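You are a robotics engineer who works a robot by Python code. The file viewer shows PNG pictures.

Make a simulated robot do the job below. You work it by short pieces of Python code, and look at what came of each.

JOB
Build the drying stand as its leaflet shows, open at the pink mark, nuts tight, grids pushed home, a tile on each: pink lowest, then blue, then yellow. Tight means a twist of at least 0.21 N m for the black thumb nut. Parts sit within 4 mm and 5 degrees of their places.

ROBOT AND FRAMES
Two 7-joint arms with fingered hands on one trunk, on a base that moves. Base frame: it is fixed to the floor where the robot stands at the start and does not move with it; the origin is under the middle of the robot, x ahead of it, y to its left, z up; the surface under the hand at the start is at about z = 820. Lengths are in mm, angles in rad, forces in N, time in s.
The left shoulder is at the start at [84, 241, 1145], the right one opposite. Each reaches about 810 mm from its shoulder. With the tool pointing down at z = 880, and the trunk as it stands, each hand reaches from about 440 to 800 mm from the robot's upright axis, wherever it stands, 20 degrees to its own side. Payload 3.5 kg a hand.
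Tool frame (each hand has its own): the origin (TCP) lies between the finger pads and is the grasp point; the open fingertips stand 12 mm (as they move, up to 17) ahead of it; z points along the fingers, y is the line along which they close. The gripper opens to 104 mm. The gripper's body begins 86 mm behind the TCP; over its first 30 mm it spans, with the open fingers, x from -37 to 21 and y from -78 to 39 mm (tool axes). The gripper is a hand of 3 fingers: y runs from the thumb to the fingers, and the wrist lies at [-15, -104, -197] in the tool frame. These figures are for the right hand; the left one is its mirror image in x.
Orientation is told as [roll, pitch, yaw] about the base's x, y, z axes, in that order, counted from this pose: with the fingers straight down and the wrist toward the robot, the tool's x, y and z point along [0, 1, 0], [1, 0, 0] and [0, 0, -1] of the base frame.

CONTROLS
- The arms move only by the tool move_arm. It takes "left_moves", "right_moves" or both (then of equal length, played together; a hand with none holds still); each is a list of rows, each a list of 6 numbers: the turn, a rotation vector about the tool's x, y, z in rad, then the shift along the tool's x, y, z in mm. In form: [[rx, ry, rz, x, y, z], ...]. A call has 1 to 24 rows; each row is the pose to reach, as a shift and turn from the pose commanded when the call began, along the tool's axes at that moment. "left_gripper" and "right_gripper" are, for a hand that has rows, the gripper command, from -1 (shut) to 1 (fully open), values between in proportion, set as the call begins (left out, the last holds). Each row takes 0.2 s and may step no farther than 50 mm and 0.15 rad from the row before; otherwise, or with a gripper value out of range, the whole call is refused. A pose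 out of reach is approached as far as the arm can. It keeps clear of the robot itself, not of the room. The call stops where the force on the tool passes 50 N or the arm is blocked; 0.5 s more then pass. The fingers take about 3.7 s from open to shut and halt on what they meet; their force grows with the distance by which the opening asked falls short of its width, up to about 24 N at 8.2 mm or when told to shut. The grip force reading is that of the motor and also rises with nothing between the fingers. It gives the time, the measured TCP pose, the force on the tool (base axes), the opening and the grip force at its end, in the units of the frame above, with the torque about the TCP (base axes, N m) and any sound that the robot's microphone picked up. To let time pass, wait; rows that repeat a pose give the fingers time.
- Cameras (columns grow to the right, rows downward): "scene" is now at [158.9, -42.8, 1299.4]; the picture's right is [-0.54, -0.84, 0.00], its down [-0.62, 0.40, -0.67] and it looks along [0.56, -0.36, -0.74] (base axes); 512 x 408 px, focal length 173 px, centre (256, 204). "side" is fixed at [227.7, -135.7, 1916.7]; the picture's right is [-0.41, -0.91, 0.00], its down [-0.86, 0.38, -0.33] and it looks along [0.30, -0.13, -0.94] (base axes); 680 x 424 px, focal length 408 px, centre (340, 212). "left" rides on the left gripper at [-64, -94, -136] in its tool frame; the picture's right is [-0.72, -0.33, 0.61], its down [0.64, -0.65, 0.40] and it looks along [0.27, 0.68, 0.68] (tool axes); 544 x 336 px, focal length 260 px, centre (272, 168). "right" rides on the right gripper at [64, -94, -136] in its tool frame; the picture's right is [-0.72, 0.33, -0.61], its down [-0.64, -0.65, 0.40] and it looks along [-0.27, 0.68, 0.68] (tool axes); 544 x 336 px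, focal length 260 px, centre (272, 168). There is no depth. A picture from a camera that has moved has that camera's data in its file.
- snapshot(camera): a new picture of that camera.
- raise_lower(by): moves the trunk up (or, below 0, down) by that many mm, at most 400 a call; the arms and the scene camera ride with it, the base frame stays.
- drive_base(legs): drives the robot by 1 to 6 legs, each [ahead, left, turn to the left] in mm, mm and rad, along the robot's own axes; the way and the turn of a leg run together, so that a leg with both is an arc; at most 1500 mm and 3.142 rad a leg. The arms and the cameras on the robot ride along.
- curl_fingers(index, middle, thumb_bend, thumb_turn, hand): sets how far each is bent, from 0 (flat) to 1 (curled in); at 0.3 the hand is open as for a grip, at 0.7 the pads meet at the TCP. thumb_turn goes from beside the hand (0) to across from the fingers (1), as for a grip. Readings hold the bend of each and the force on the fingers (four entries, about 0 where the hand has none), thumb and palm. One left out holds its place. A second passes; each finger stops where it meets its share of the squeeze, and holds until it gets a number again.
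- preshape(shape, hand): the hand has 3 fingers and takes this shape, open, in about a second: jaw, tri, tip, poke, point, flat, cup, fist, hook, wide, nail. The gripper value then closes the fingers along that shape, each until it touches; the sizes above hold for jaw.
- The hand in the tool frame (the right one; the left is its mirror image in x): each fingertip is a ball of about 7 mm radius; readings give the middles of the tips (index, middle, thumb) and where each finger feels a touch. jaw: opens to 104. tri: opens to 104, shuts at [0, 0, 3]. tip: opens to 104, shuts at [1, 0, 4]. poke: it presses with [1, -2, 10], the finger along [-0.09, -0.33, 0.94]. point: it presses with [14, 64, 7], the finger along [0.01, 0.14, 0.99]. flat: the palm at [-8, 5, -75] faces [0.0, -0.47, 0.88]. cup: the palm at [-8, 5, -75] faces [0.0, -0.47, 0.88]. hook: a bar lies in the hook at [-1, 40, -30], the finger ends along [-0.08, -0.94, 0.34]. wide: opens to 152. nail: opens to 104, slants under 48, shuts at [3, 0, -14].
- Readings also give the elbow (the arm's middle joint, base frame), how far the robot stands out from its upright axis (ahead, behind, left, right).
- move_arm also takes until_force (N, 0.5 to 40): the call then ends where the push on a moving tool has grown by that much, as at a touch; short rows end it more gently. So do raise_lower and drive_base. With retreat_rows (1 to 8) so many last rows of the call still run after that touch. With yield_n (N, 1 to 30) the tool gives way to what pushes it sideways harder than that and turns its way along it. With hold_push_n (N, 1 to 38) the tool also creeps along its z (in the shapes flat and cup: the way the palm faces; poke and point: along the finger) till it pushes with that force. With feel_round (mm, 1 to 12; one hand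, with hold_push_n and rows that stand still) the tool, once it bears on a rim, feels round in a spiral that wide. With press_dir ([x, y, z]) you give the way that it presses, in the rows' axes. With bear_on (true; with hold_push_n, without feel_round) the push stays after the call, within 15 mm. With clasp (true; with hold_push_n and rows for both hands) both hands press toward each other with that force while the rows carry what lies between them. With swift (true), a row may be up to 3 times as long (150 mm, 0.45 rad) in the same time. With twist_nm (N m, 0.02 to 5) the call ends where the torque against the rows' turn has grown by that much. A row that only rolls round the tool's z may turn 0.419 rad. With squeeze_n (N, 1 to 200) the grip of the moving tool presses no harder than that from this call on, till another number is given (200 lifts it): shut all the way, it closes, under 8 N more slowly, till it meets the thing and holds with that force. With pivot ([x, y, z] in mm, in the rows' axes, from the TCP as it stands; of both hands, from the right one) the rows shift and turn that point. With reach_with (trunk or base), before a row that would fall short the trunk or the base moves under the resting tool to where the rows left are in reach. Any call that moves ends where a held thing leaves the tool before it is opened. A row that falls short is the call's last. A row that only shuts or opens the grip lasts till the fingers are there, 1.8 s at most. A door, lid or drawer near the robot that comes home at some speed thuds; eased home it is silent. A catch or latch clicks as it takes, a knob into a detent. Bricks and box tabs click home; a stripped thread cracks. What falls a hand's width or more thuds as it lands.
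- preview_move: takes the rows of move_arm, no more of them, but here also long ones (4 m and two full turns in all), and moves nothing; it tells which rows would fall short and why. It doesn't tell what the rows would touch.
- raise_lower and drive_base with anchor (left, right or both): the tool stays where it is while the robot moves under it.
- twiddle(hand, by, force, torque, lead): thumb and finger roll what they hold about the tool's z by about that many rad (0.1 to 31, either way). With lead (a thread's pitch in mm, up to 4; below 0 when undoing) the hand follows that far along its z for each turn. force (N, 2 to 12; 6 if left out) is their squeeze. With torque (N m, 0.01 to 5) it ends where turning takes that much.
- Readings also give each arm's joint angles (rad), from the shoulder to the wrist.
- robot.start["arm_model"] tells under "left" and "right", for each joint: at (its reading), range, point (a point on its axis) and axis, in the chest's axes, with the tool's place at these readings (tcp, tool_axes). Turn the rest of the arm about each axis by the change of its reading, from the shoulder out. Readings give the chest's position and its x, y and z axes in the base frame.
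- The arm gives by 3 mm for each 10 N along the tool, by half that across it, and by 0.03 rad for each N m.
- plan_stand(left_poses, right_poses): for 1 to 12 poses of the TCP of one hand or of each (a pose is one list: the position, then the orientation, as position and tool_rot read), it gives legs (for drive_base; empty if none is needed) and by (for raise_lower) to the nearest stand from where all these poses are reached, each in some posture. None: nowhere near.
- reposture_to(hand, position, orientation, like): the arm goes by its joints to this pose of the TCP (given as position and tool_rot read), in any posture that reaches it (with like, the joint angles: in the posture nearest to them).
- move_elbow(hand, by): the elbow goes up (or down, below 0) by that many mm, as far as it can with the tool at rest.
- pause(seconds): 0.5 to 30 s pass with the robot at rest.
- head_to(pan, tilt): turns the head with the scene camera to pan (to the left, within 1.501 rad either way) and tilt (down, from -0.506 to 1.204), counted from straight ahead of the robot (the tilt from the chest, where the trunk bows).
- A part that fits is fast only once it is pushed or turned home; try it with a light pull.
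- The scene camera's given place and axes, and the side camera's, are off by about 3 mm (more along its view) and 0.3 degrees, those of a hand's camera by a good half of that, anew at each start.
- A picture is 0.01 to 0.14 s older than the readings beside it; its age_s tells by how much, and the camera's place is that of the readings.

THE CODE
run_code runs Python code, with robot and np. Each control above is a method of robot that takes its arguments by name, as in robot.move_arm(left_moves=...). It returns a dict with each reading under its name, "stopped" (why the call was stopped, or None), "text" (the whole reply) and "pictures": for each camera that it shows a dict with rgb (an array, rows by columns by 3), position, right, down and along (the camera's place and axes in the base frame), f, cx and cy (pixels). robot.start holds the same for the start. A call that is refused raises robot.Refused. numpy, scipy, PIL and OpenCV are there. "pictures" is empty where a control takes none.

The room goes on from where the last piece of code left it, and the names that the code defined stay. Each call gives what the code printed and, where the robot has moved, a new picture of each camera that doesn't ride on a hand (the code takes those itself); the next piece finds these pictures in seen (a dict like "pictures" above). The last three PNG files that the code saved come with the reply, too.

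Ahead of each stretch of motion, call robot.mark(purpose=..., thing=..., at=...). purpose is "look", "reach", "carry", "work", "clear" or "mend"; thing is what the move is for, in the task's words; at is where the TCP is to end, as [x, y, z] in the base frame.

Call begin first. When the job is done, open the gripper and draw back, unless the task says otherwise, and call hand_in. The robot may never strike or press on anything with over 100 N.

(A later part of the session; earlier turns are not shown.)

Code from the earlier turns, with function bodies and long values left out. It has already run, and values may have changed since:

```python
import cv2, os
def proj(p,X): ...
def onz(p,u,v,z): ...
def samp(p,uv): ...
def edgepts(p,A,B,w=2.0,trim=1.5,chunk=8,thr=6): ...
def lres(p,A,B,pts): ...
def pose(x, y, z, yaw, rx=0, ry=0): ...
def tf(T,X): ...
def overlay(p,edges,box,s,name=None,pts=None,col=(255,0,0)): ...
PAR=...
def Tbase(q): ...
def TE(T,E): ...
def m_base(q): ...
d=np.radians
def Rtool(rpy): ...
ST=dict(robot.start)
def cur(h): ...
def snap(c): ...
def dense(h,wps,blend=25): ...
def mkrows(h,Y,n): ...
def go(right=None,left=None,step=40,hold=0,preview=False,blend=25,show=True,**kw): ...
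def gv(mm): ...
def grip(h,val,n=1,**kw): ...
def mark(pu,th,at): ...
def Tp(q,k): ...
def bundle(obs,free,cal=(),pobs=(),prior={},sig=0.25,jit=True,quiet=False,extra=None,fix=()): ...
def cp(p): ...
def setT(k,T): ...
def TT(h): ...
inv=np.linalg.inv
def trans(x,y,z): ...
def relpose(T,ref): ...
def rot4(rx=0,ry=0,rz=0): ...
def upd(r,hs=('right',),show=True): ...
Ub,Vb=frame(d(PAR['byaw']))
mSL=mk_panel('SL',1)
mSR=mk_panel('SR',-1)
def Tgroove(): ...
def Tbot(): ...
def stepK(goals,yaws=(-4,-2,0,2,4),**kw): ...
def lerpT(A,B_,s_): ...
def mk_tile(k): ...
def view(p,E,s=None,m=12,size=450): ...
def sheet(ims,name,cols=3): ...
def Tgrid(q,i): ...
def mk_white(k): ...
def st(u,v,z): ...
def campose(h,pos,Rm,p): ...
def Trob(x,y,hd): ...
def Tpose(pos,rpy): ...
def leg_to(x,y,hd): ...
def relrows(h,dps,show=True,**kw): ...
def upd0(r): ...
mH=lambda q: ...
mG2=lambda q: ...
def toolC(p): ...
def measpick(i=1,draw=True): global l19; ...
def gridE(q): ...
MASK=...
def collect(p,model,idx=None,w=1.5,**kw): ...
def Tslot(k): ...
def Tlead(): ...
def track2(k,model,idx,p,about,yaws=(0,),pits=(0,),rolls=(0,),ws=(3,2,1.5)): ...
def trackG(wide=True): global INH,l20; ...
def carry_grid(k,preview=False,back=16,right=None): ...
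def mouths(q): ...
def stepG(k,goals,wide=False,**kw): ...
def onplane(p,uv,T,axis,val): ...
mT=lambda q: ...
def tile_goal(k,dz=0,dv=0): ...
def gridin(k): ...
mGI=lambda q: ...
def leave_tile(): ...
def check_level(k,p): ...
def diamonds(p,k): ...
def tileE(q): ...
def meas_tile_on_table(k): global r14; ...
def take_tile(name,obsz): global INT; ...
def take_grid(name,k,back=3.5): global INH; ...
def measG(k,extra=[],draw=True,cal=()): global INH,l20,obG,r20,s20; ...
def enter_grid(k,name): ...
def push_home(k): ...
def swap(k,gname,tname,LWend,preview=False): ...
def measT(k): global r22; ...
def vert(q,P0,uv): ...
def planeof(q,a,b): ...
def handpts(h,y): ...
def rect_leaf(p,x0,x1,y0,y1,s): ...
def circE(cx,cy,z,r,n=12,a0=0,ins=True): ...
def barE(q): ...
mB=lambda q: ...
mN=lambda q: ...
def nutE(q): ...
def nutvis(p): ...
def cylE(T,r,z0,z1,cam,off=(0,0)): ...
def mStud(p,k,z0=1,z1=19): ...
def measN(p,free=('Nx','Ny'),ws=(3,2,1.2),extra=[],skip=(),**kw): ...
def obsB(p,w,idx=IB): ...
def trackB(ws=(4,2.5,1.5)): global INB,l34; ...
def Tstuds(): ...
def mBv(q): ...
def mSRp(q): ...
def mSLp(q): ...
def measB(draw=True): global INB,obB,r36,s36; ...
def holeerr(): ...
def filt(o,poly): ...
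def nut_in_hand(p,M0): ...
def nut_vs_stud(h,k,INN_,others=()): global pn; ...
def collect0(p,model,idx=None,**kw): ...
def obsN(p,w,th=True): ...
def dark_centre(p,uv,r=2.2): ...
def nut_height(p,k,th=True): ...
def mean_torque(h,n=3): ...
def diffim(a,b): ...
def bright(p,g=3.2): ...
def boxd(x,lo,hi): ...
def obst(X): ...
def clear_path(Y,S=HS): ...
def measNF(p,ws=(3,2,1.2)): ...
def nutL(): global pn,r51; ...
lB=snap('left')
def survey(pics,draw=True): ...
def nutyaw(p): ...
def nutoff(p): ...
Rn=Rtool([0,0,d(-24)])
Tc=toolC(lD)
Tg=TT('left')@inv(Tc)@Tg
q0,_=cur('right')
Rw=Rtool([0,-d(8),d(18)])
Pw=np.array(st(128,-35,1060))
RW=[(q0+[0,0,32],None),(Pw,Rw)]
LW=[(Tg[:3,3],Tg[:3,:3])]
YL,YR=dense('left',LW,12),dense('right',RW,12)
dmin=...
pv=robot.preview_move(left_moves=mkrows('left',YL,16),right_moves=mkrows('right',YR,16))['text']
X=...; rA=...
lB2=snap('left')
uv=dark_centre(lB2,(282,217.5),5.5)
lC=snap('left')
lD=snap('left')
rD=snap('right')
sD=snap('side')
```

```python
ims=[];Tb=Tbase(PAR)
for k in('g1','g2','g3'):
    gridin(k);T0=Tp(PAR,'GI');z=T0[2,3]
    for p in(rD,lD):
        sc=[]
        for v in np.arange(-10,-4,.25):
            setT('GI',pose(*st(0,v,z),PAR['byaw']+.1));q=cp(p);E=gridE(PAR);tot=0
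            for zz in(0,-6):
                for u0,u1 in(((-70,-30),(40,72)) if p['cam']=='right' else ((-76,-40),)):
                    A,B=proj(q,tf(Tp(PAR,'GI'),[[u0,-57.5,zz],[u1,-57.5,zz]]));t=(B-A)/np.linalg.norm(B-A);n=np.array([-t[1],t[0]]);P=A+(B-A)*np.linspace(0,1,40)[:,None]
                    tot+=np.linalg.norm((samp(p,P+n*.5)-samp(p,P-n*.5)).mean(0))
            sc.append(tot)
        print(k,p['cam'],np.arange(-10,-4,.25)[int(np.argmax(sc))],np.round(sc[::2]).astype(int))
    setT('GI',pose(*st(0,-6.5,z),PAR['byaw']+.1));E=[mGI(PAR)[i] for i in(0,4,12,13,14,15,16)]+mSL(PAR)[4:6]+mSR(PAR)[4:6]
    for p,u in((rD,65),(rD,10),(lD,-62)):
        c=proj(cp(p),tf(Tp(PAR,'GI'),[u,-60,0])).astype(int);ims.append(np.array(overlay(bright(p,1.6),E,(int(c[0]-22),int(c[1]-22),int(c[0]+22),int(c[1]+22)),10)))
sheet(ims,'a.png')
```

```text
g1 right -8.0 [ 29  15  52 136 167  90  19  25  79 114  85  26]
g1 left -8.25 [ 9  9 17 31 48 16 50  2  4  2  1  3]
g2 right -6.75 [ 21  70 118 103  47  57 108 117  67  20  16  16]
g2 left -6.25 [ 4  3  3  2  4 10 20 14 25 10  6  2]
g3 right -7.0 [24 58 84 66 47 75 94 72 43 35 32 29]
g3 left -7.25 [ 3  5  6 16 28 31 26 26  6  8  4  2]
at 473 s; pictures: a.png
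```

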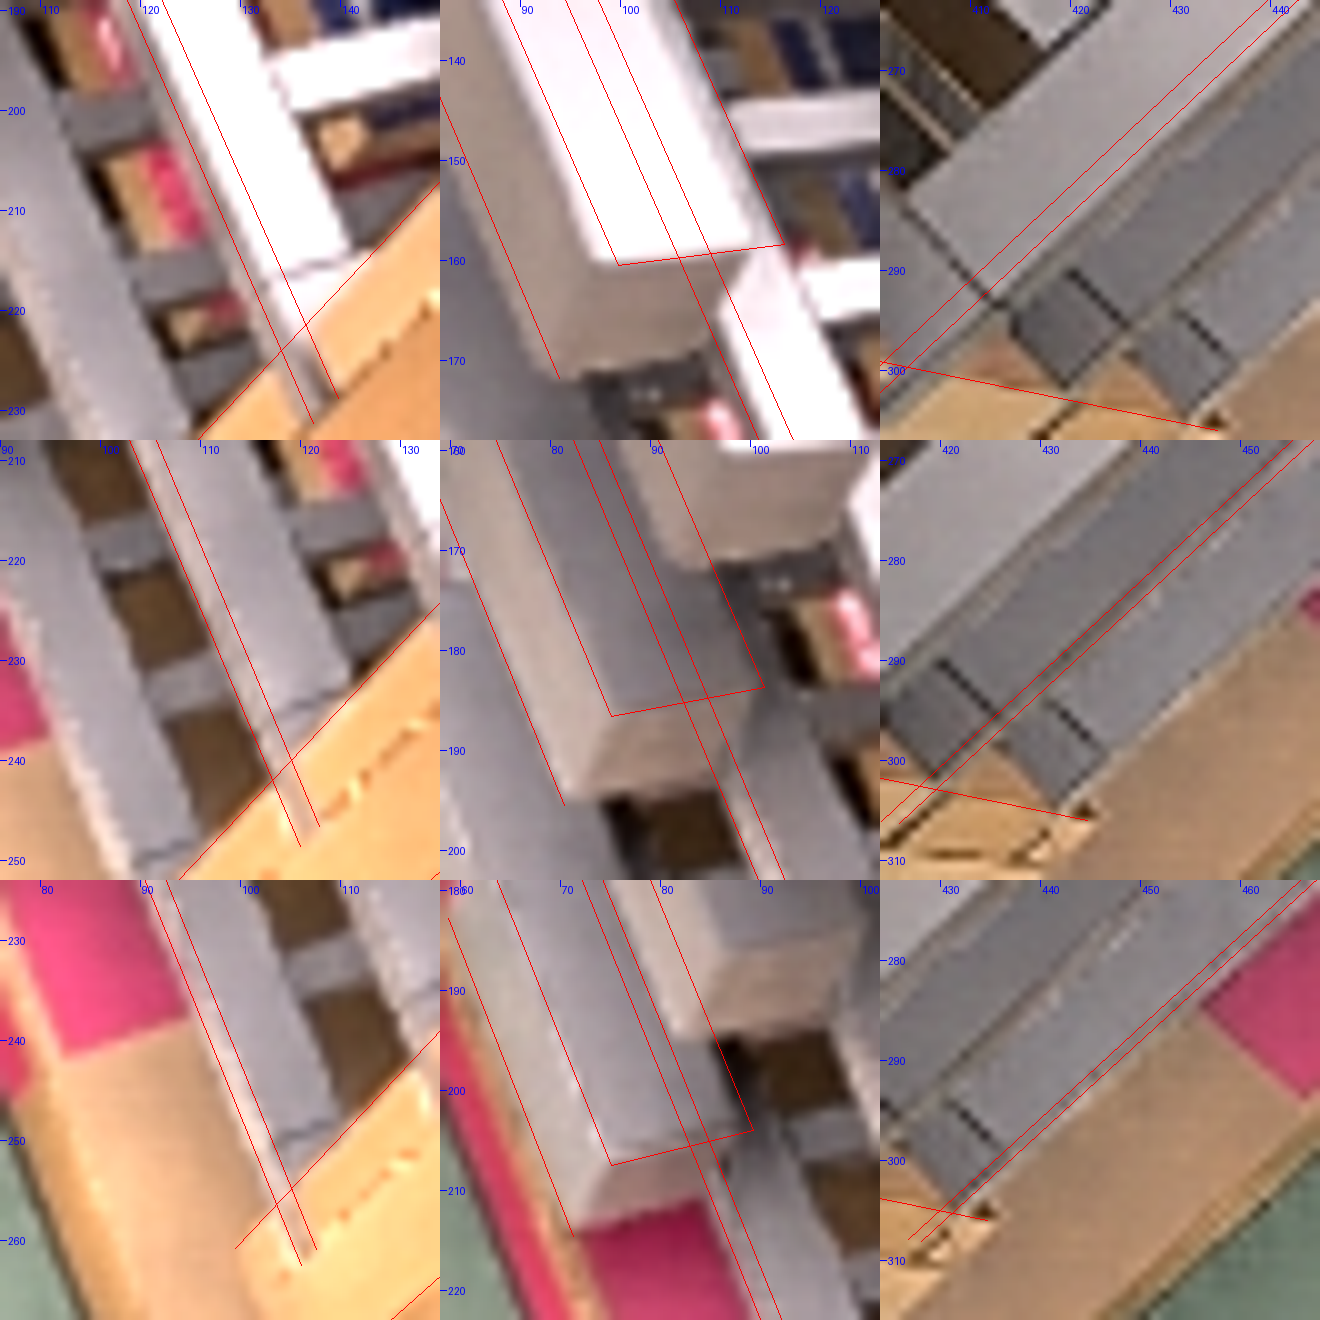

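```python
p0,Rc=cur('left');Rn=Rtool([0,0,d(-20)]);Pg=np.array(st(0,-71.5,971.5))
LW=[(p0+[0,0,26],None),(st(-45,-82,1045),Rn),(st(0,-74,1010),None),(Pg+[0,0,17],None)]
Y=dense('left',LW,10)
HT=[((0,19,4),7.5),((0,35,-11),9),((0,50,-35),12),((0,-21,3),8),((0,-45,-45),22),((8,-3,-52),9)]
out={}
for y in list(Y[::3])+[np.r_[Pg+Vb*7,Rn.ravel()]]:
    for i,(c,r_) in enumerate(HT):
        X=y[:3]+y[3:].reshape(3,3)@np.array(c,float);x=tf(inv(Tb),X);x[2]=X[2]
        for nm,(lo,hi) in dict(bar=([-110,-20,1002],[110,20,1010.5]),nut=([-104,-14,1010],[-76,14,1026.6]),panel=([-97,-65,841],[-77,65,1002]),tile=([-51,-34,958],[50,16,968.5])).items():
            v=boxd(x,lo,hi)-r_
            if v<out.get(nm,(1e9,))[0]: out[nm]=(round(float(v),1),i)
print(out)
pv=robot.preview_move(left_moves=mkrows('left',dense('left',LW+[(Pg,None),(Pg+Vb*9,None)],5),22))['text'];print(pv)
```

```text
{'bar': (-12.0, 2), 'nut': (-2.5, 0), 'panel': (12.1, 0), 'tile': (4.1, 0)}
every row is in reach
left fingertips at the last pose, as now bent (base frame): [[395.0, -285.0, 966.0], [368.0, -266.0, 1019.0], [343.0, -266.0, 969.0]]
at 473 s; pictures: scene, side
```

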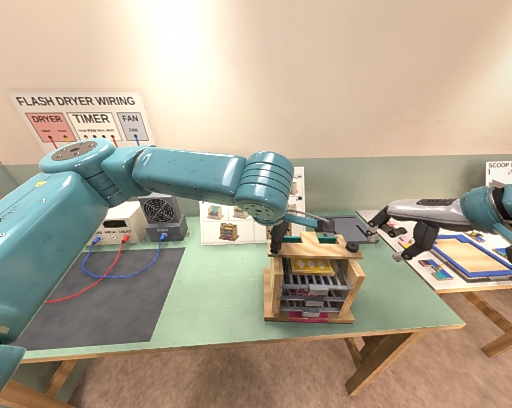

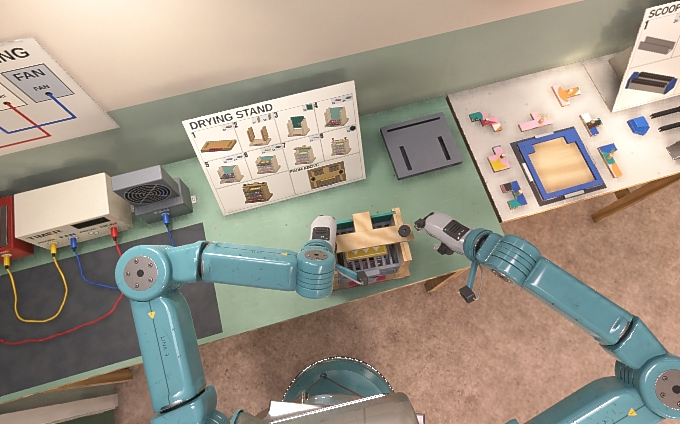

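```python
HT=[((0,26.5,4),7.5),((0,39,-13),9),((0,52,-38),12),((0,-27,3),8),((0,-48,-45),22),((8,-3,-50),9)]
def stand_clear(Y,HT):
    out={}
    for y in Y:
        for i,(c,r_) in enumerate(HT):
            X=y[:3]+y[3:].reshape(3,3)@np.array(c,float);x=tf(inv(Tb),X);x[2]=X[2]
            for nm,(lo,hi) in dict(bar=([-110,-20,1002],[110,20,1010.5]),nutL=([-101,-11,1010],[-79,11,1026.6]),nutR=([79,-11,1010],[101,11,1026.6]),panelL=([-97,-65,841],[-77,65,1002]),panelR=([77,-65,841],[97,65,1002]),handle=([-20,-79,952],[20,-65,972])).items():
                v=boxd(x,lo,hi)-r_
                if v<out.get(nm,(1e9,))[0]: out[nm]=(round(float(v),1),i)
    return out
for yaw in(-24,-32):
    Rn=Rtool([0,0,d(yaw)]);Pg=np.array(st(0,-97,969.5))-Rn@[0,26.5,4]
    LW=[(p0+[0,0,30],None),(st(-55,-85,1048),Rn),(Pg+[0,0,35],None),(Pg,None)]
    print(yaw,stand_clear(dense('left',LW,10)[::3],HT))
    print(robot.preview_move(left_moves=mkrows('left',dense('left',LW+[(Pg+Vb*15,None)],5),22))['text'])
```

```text
-24 {'bar': (5.3, 0), 'nutL': (7.3, 3), 'nutR': (84.2, 2), 'panelL': (12.1, 0), 'panelR': (61.5, 2), 'handle': (6.6, 1)}
every row is in reach
left fingertips at the last pose, as now bent (base frame): [[351.0, -271.0, 968.0], [325.0, -251.0, 1021.0], [300.0, -248.0, 971.0]]
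-32 {'bar': (5.3, 0), 'nutL': (7.3, 3), 'nutR': (82.2, 2), 'panelL': (12.1, 0), 'panelR': (58.2, 2), 'handle': (6.7, 1)}
every row is in reach
left fingertips at the last pose, as now bent (base frame): [[351.0, -271.0, 968.0], [328.0, -248.0, 1021.0], [304.0, -242.0, 971.0]]
at 473 s; pictures: scene, side
```

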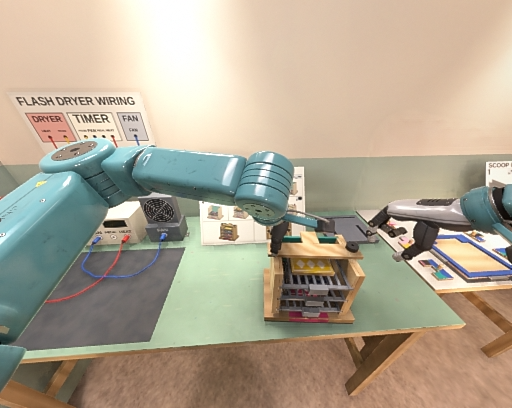

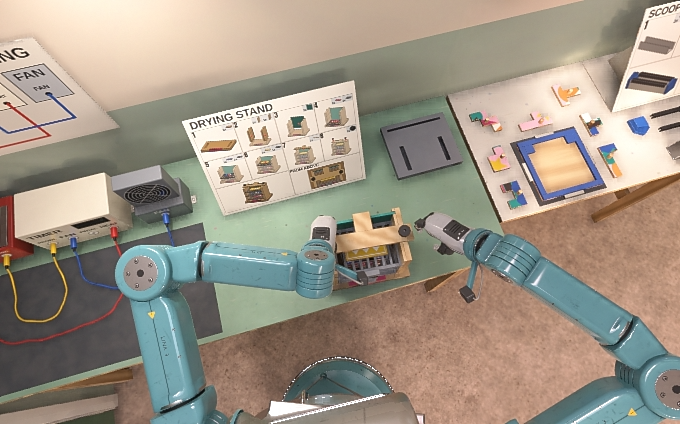

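```python
Rn=Rtool([0,0,d(-26)]);Pg=np.array(st(0,-98,970))-Rn@[0,26.5,4]
LW=[(p0+[0,0,30],None),(st(-55,-85,1048),Rn),(Pg+[0,0,35],None),(Pg,None)]
mark('mend','top grid',Pg+Vb*12)
r=go(left=LW,blend=10,step=22)
rA=snap('right')
if not r['stopped'] and np.linalg.norm(np.array(ST['left_position'])-Pg)<3.5:
    r=relrows('left',[Vb*v for v in(3,5.5,7.5,9,10.5,12,13.5,15)],until_force=3)
    print('travel',(np.array(ST['left_position'])-Pg)@Vb)
rD=snap('right')
sheet([np.array(overlay(q_,[],(0,0,290,336),2.8)) for q_ in(cp(rD),diffim(rA,rD))],'c.png',cols=2)
```

```text
t 476.3 stopped: None {}
left [310.1, -257.1, 972.9] [  0.     0.   -25.67] F [0.0, -0.2, 0.4] T [0.0, 0.01, 0.0] gap 36.7 grip 0.0 ff [0.1, 0.0, 0.0, 0.1, 0.1, 0.1] q [ 2.01  0.02 -1.66  2.11  1.21 -1.71  2.12]
t 478.5 stopped: None {'left_touch': [[0.6, 34.2, 1.9], None, None]}
left [323.8, -260.0, 974.8] [  0.     0.   -25.67] F [-1.4, 0.3, 0.8] T [-0.01, -0.01, -0.01] gap 36.2 grip 0.0 ff [1.5, 0.0, 0.0, 0.0, 0.0, 0.0] q [ 2.03  0.05 -1.68  2.09  1.2  -1.68  2.08]
travel 13.893269233473475
at 478 s; pictures: scene, side, c.png
```

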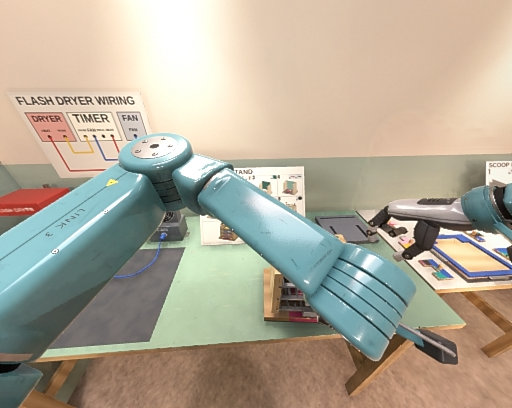

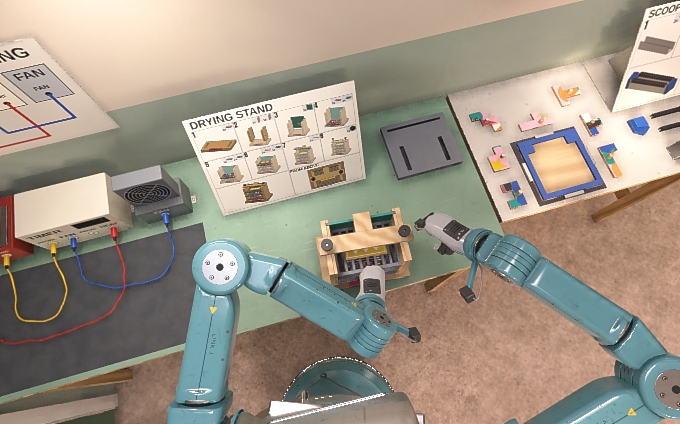

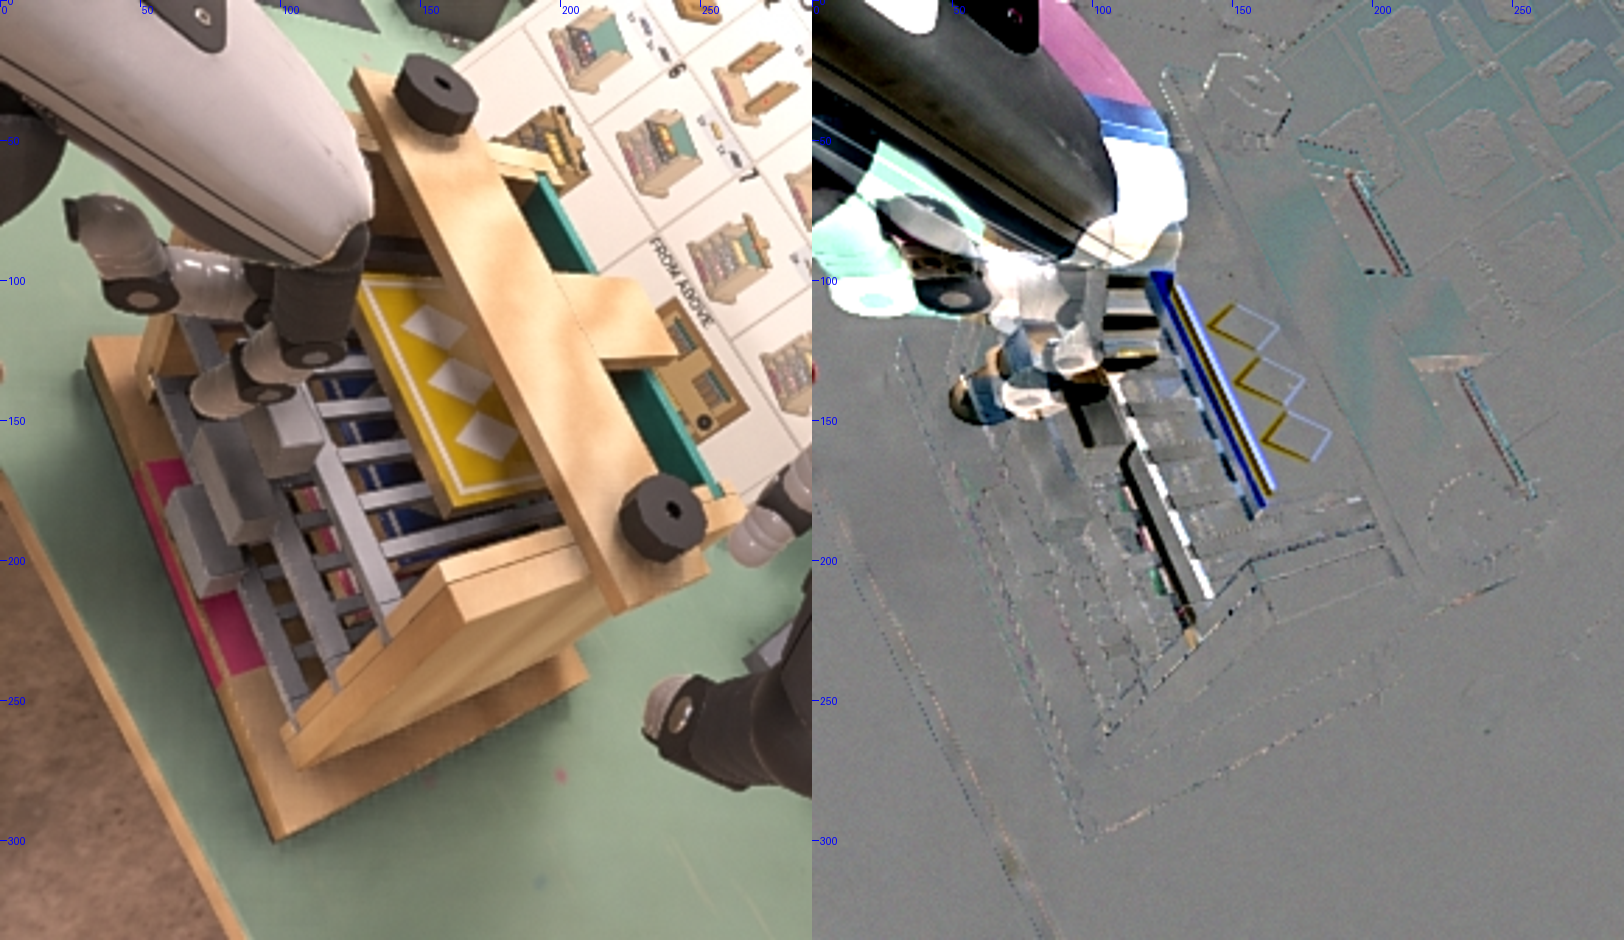

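```python
p0,_=cur('left');q0,_=cur('right')
LW=[(p0-Vb*18+[0,0,4],None),(p0-Vb*24+[0,0,45],None)];RW=[(st(190,-50,1075),None)]
YL,YR=dense('left',LW,6),dense('right',RW,6);a=dict(left_moves=mkrows('left',YL,9),right_moves=mkrows('right',YR,9))
pv=robot.preview_move(**a)['text'];print(pv.split('\n')[0],np.round(a['left_moves'],1)[:4,3:])
if pv.startswith('every'):
    hd=ST['robot x, y, heading'][2]
    mark('clear','drying stand',LW[-1][0]-160*np.array([np.cos(hd),np.sin(hd),0]))
    upd(robot.move_arm(**a,left_gripper=1,right_gripper=1),('left','right'))
    lE=snap('left');rE=snap('right')
    upd(robot.drive_base(legs=[[-160,0,0]]),('left','right'))
    lF=snap('left');rF=snap('right');sF=snap('side');cF=snap('scene')
    SV=survey([lF,rF,rE,sF],draw=False)
    overlay(cp(lF),[],(0,0,544,336),2.2,'a.png');overlay(cp(rF),[],(0,0,544,336),2.2,'b.png');overlay(cp(sF),[],(100,60,520,320),3,'c.png')
```

```text
every row is in reach [[ -0.7  -3.1  -0.7]
 [ -2.   -9.4  -2.1]
 [ -3.4 -16.   -5. ]
 [ -4.  -18.7 -11.5]]
t 480.7 stopped: None {}
left [301.2, -255.1, 1018.6] [  0.11   0.   -25.61] F [0.0, -0.3, 0.4] T [-0.01, -0.01, -0.01] gap 100.1 grip 0.1 ff [0.0, 0.0, 0.0, 0.0, 0.0, 0.0] q [ 2.16  0.02 -1.6   2.09  1.37 -1.68  2.1 ]
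right [334.3, -466.4, 1074.1] [ 0.06 -8.08 17.88] F [1.1, 0.1, 0.5] T [0.02, 0.02, 0.01] gap 103.9 grip 0.0 ff [0.1, 0.0, 0.0, 0.0, 0.1, 0.1] q [ 2.24  1.16 -1.79  1.99  1.84 -0.92  0.01]
t 482.4 stopped: None {}
left [161.3, -178.7, 1018.7] [  0.     0.   -25.67] F [0.4, 0.0, 0.4] T [0.02, 0.0, -0.05] gap 100.1 grip 0.1 ff [0.0, 0.0, 0.0, 0.0, 0.0, 0.1] q [ 2.16  0.02 -1.6   2.09  1.37 -1.68  2.1 ]
right [194.5, -389.9, 1075.3] [ 0.06 -8.08 17.99] F [-0.3, 0.4, 0.5] T [-0.01, -0.01, -0.02] gap 103.9 grip 0.1 ff [0.0, 0.0, 0.1, 0.1, 0.1, 0.0] q [ 2.24  1.16 -1.79  1.99  1.84 -0.92  0.01]
base [428.92, -292.16, -13.98]
SL [-90.87   0.02 159.64] [0.07 0.44 0.71]
SR [ 88.65   0.62 159.97] [0.05 0.01 0.72]
B [ -0.1    0.3  168.99] [ 0.    0.   -0.22]
g1 GI 59 [-1.   -9.37] 0.56
g1 T 93 [ -1.13 -13.29] 0.75
g2 GI 55 [-0.92 -4.49] 0.25
g2 T 29 [-0.53 -8.73] 0.15
g3 GI 56 [-0.33 -8.05] 0.45
g3 T 46 [  0.42 -10.75] 0.15
at 482 s; pictures: scene, side, a.png, b.png, c.png
```

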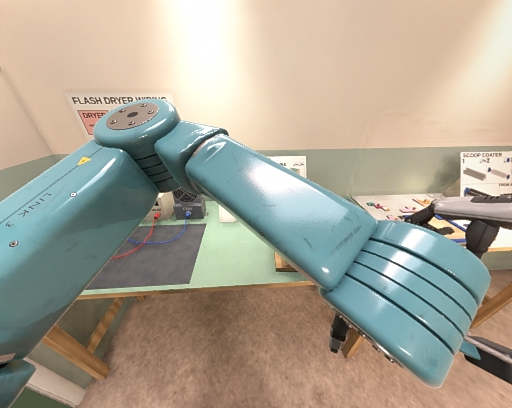

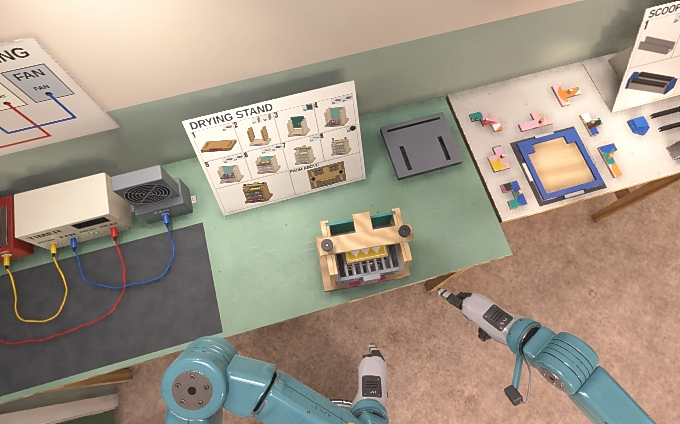

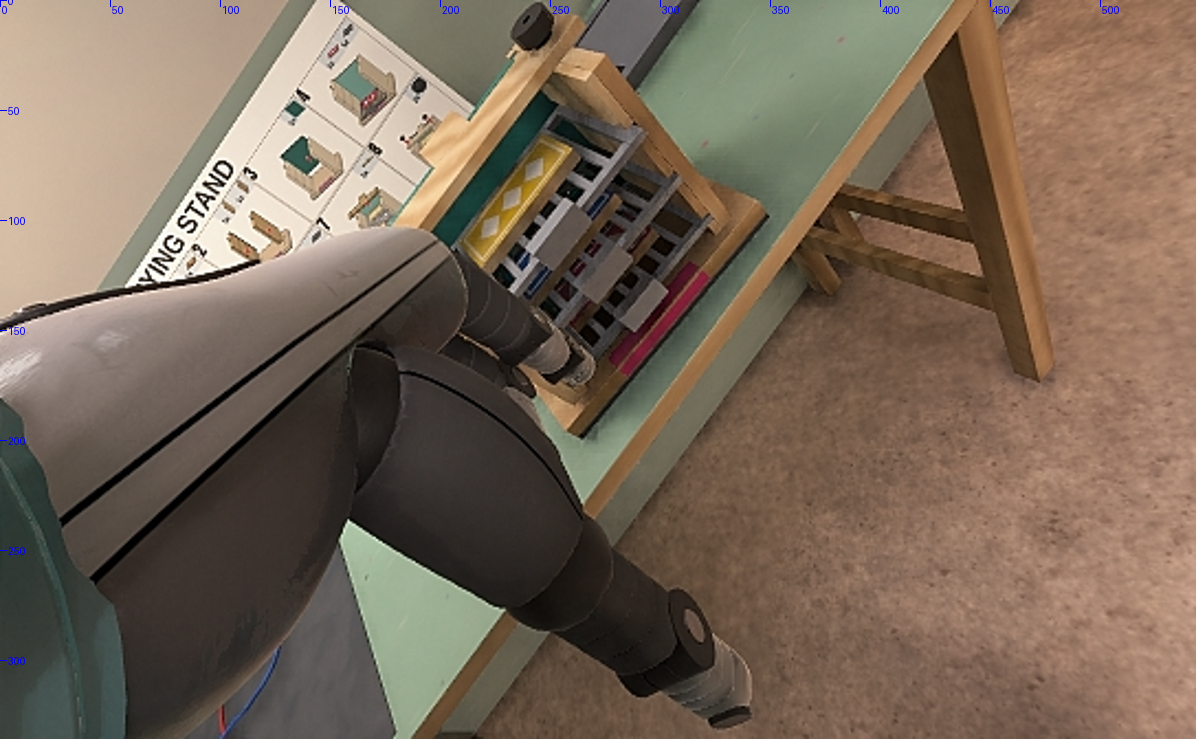

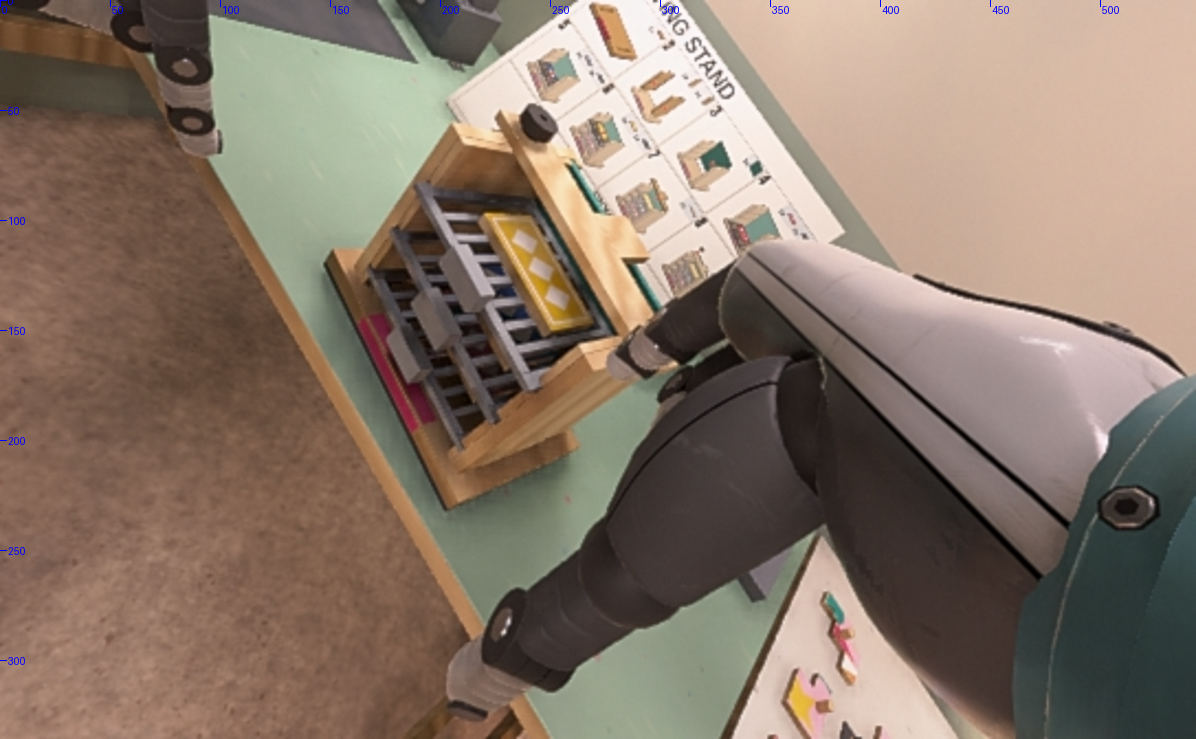

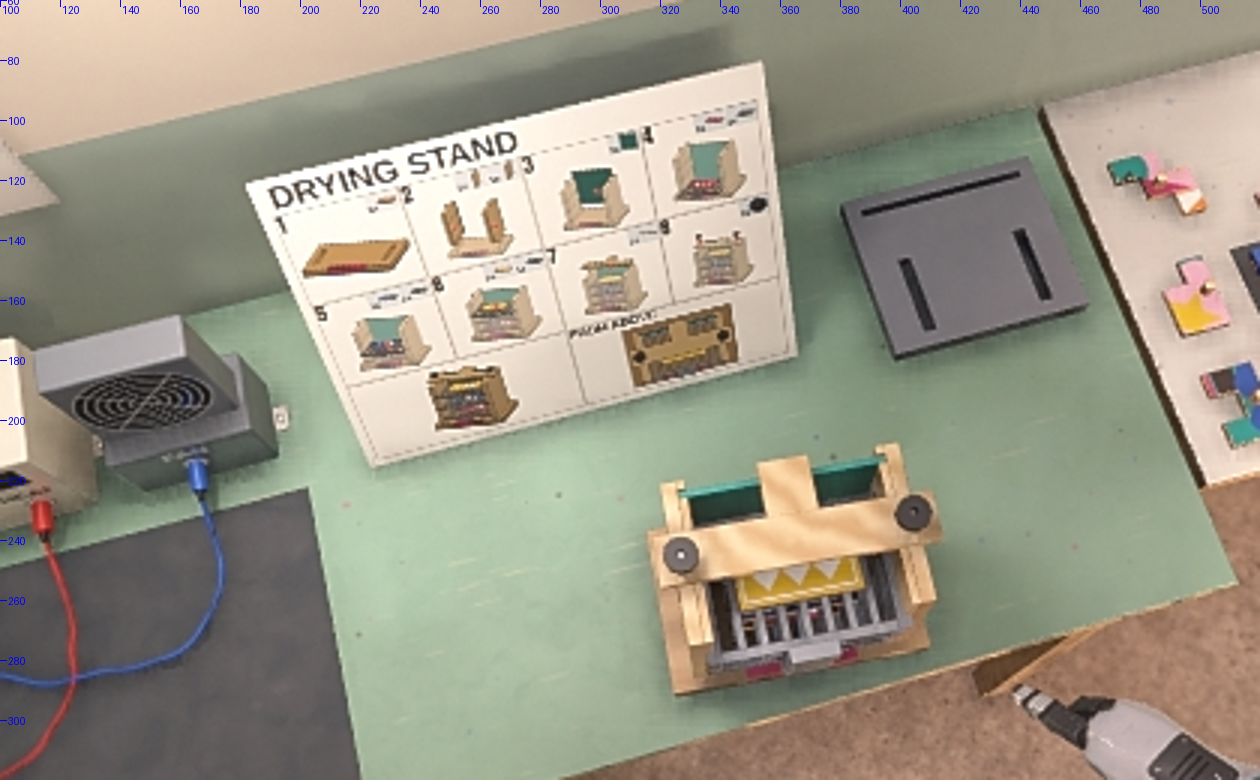

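```python
sheet([np.array(overlay(q_,[],(300,190,430,310),4.5)) for q_ in(cp(sD),cp(sF),diffim(sD,sF))],'a.png')
def fit_level(k,hp,dvs,idxG=[0,4,12,13,14,15],idxT=[0,1,2,3,4]):
    E=[];out={}
    for key,model,idx in(('GI',mGI,idxG),('T',mT,idxT)):
        best=None
        for dv in dvs:
            if key=='GI': gridin(k);setT('GI',Tp(PAR,'GI')@trans(0,dv,0))
            else: setT('T',tile_goal(k,0,dv))
            fr=[key+'x',key+'y',key+'yaw']
            for w in(1.5,1.0): bundle([collect(p,model,idx,w=w,chunk=5) for p in hp],fr,jit=False,quiet=True,prior={kk:(PAR[kk],2) for kk in fr})
            Em=model(PAR);sc_=sum((np.abs(lres(cp(p),*Em[i],e))<0.4).sum() for p in hp for i,e in collect(p,model,idx,w=1.0,chunk=5,thr=10)[2])
            if best is None or sc_>best[0]: best=(sc_,Tp(PAR,key))
        setT(key,best[1]);p_,r_=relpose(best[1],Tbase(PAR));out[key]=p_;print(k,key,best[0],p_[:2],r_[2].round(2));E+=[model(PAR)[i] for i in idx]
    return E,out
E,o1=fit_level('g1',[lF,rF,rE,sF],np.arange(0,-13,-1.5))
overlay(cp(rE),E,(0,0,300,300),3.6,'b.png');overlay(cp(lE),E,(150,0,450,300),3.6,'c.png')
```

```text
g1 GI 134 [ -0.84 -16.89] 0.54
g1 T 126 [ -1.14 -13.28] 0.8
at 482 s; pictures: a.png, b.png, c.png
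```

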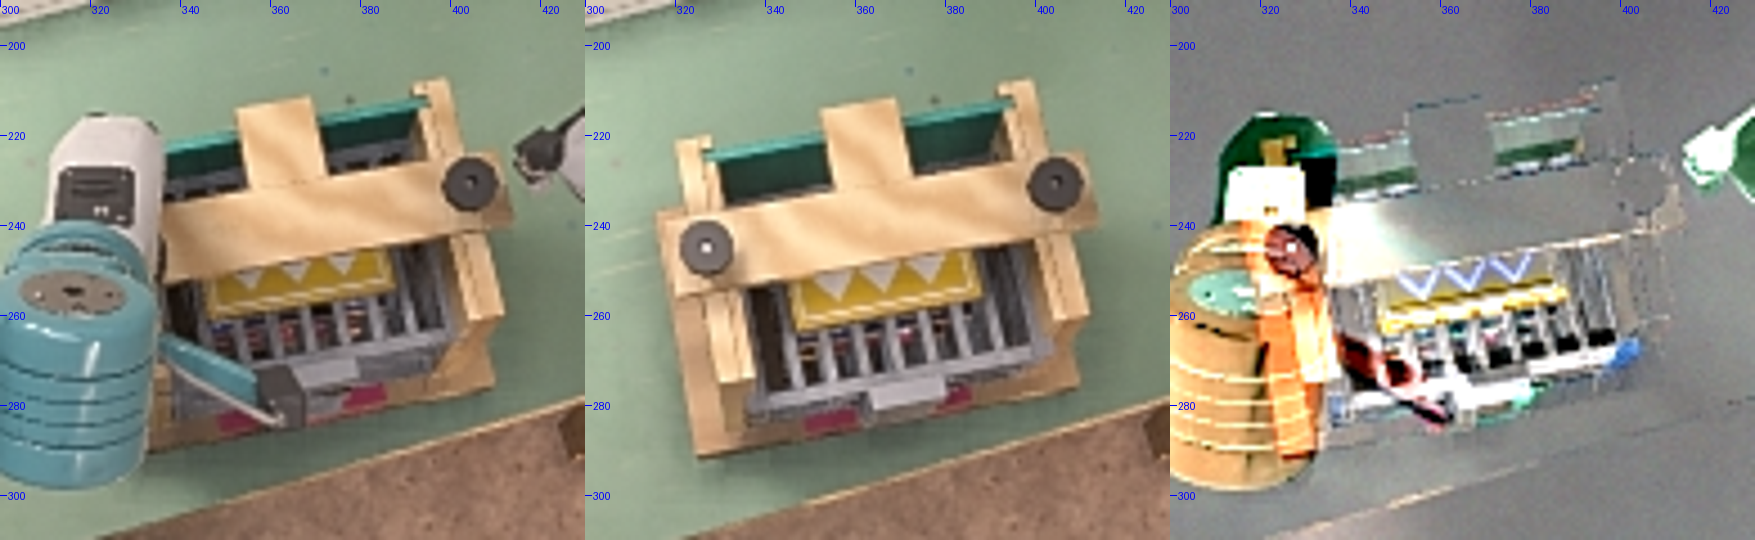

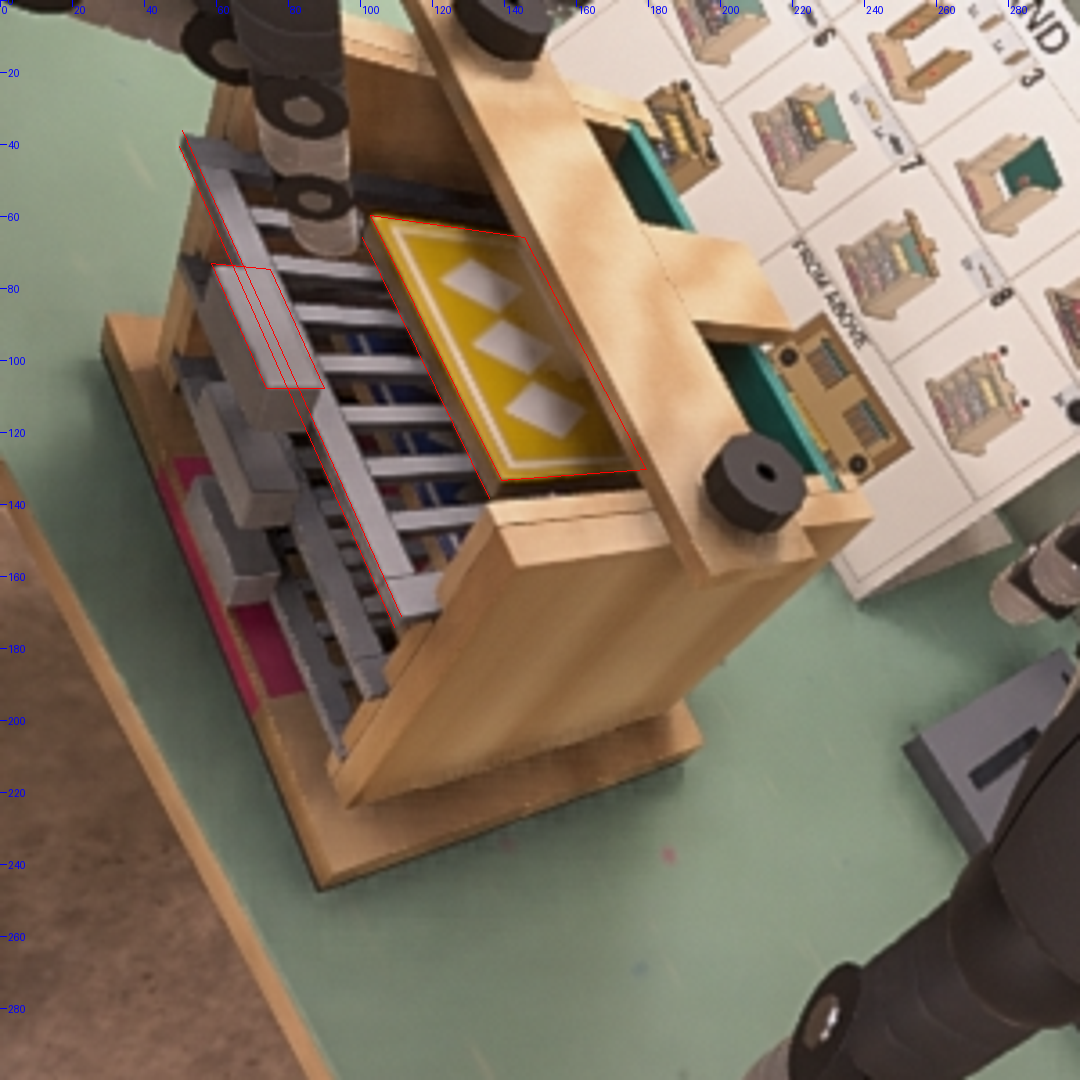

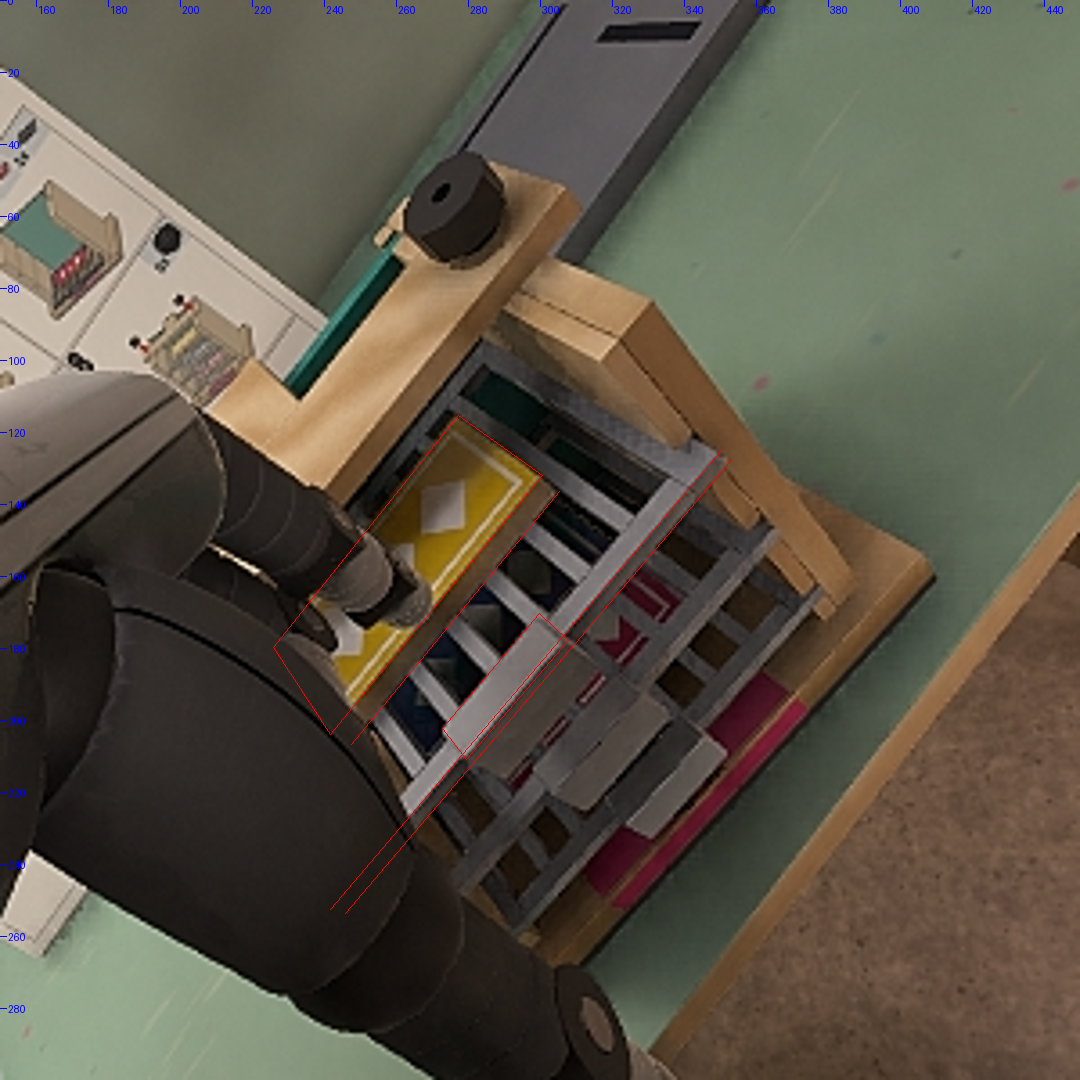

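```python
def grid_boxes():
    w,dd=83,57.5;B=[((-w,-dd,-6),(-w+11.7,dd,0)),((w-11.7,-dd,-6),(w,dd,0)),((-w,-dd,-6),(w,-dd+8,0)),((-w,dd-8,-6),(w,dd,0)),((-20,-dd-13,-6),(20,-dd,13.3))]
    return B+[((k*18.03-2.9,-dd,-6),(k*18.03+2.9,dd,0)) for k in range(-3,4)]
GB_=grid_boxes();TBX=[((-49.7,-24.8,-9.5),(49.7,24.8,0))]
LEV={}
for k,dg,dt in(('g1',-16.9,-13.3),('g2',-11,-9),('g3',-8,-9)):
    gridin(k);z=PAR['GIz'];setT('G'+k,pose(*st(-.8,dg,z),PAR['byaw']+.4));setT('T'+k,pose(*st(-.8,dt,z+9.6),PAR['byaw']))
def all_boxes():
    out=[(Tp(PAR,'B'),[((-110,-20,-8),(110,20,0)),((-20,20,-8),(20,65,0))]),(Tp(PAR,'SL'),[((-6,-65,-160),(12.5,65,0))]),(Tp(PAR,'SR'),[((-12.5,-65,-160),(6,65,0))])]
    for k in('g1','g2','g3'): out+=[(Tp(PAR,'G'+k),GB_),(Tp(PAR,'T'+k),TBX)]
    return out
def visible(cam,P,BX,own=None,grow=.6):
    vis=np.ones(len(P),bool)
    for j,(T,bs) in enumerate(BX):
        Ti=inv(T);o=tf(Ti,cam);D_=tf(Ti,P)-o;L=np.linalg.norm(D_,axis=1);g=-.3 if j==own else grow
        for lo,hi in bs:
            with np.errstate(divide='ignore',invalid='ignore'): t1=(np.array(lo)-g-o)/D_;t2=(np.array(hi)+g-o)/D_
            a=np.minimum(t1,t2).max(1);b=np.maximum(t1,t2).min(1);vis&=~((a<b)&(a<1-1.5/L)&(b>0))
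    return vis
def collectV(p,model,idx,own,w,thr=8,seg=4.0):
    E=model(PAR);q=cp(p);samp(p,np.zeros((1,2)));q['_f']=p['_f'];BX=all_boxes();out=[]
    for i in idx:
        A,B=map(np.array,E[i]);n=max(1,int(np.linalg.norm(B-A)/seg));S=A+(B-A)*np.linspace(0,1,2*n+1)[:,None];v=visible(q['position'],S,BX,own);es=[]
        for j in range(n):
            if v[2*j:2*j+3].all(): es+=list(edgepts(q,S[2*j],S[2*j+2],w=w,trim=0,chunk=99,thr=thr))
        es=[e for e in es if p['cam'] not in MASK or cv2.pointPolygonTest(MASK[p['cam']],(float(e[0]),float(e[1])),False)<0]
        if es: out.append((i,np.array(es)))
    return (p,model,out)
mGk={k:(lambda q,k=k: TE(Tp(q,'G'+k),gridE(q)+[((-71,-49.5,0),(71,-49.5,0)),((-71,49.5,0),(71,49.5,0))])) for k in('g1','g2','g3')}
mTk={k:(lambda q,k=k: TE(Tp(q,'T'+k),tileE(q))) for k in('g1','g2','g3')}
def fitV(key,hp,dvs=(0,),dus=(0,),yaws=(0,)):
    k=key[1:];j=3+2*(int(k[1])-1)+(key[0]=='T');model,idx=(mGk[k],[0,4,12,13,15,16,20,21,22,23,24,25,26,27,28,31,32]) if key[0]=='G' else (mTk[k],[0,1,2,3,4,8,10]+list(range(12,24)))
    T0=Tp(PAR,key);res=[];fr=[key+'x',key+'y',key+'yaw']
    for dv in dvs:
      for du in dus:
       for yw in yaws:
        setT(key,T0@trans(du,dv,0)@rot4(rz=yw))
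        for w in(1.5,1.0): bundle([collectV(p,model,idx,j,w) for p in hp],fr,jit=False,quiet=True,prior={kk:(PAR[kk],2) for kk in fr})
        Em=model(PAR);ob=[collectV(p,model,idx,j,1.0) for p in hp];sc_=sum((np.abs(lres(cp(o[0]),*Em[i],e))<0.35).sum() for o in ob for i,e in o[2]);res.append((sc_,Tp(PAR,key)))
    res.sort(key=lambda x:-x[0]);setT(key,res[0][1]);p_,r_=relpose(res[0][1],Tbase(PAR))
    print(key,res[0][0],p_[:2],r_[2].round(2),'| others',[(int(s),round(float(relpose(T,Tbase(PAR))[0][1]),1)) for s,T in res[1:]])
def drawV(p,box,s,name=None,g=1.6):
    BX=all_boxes();E=[]
    for n_,k in enumerate(('g1','g2','g3')):
        for model,idx,j in((mGk[k],[0,4,12,13,14,15],3+2*n_),(mTk[k],[0,1,2,3,4,8,10]+list(range(12,24)),4+2*n_)):
            for i in idx:
                A,B=map(np.array,model(PAR)[i]);n=max(1,int(np.linalg.norm(B-A)/1.5));S=A+(B-A)*np.linspace(0,1,n+1)[:,None];v=visible(cp(p)['position'],S,BX,j,0)
                E+=[(S[m],S[m+1]) for m in range(n) if v[m] and v[m+1]]
    return np.array(overlay(bright(p,g),E,box,s,name))
def fitJ(p):
    for w in(2.5,1.5,1.1): bundle([collect(p,mB,[0,2,3,7,8],w=w),collect(p,mSLp,[0,1,4],w=w),collect(p,mSRp,[0,1,4],w=w),collect(p,mSL,[4,5],w=w),collect(p,mSR,[4,5],w=w),collect(p,m_base,[0,1,3],w=min(w,1.5))],[],quiet=True)
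fitJ(lE);HP=[lE,rE,lF,rF]
for k in('g1','g2','g3'): fitV('G'+k,HP,(-3,-1.5,0,1.5,3) if k!='g1' else (0,))
for k in('g1','g2','g3'): fitV('T'+k,HP,(-3,-1.5,0,1.5,3) if k!='g1' else (0,))
drawV(lE,(230,100,390,260),7,'a.png');drawV(lF,(200,30,340,170),8,'b.png');drawV(rF,(150,70,290,210),8,'c.png');
```

```text
Gg1 493 [ -0.94 -17.03] 0.55 | others []
Gg2 351 [ -0.45 -12.28] 0.44 | others [(350, -12.2), (345, -12.1), (204, -11.3), (140, -7.9)]
Gg3 357 [-0.22 -8.47] 0.49 | others [(355, -8.4), (355, -8.4), (344, -8.9), (204, -7.6)]
Tg1 382 [ -1.34 -13.  ] 1.05 | others []
Tg2 72 [ -1.46 -12.26] 0.13 | others [(72, -12.3), (31, -8.5), (25, -8.4), (22, -7.2)]
Tg3 61 [  0.76 -10.41] 0.05 | others [(61, -10.4), (61, -10.3), (54, -10.2), (46, -10.0)]
at 482 s; pictures: a.png, b.png, c.png
```

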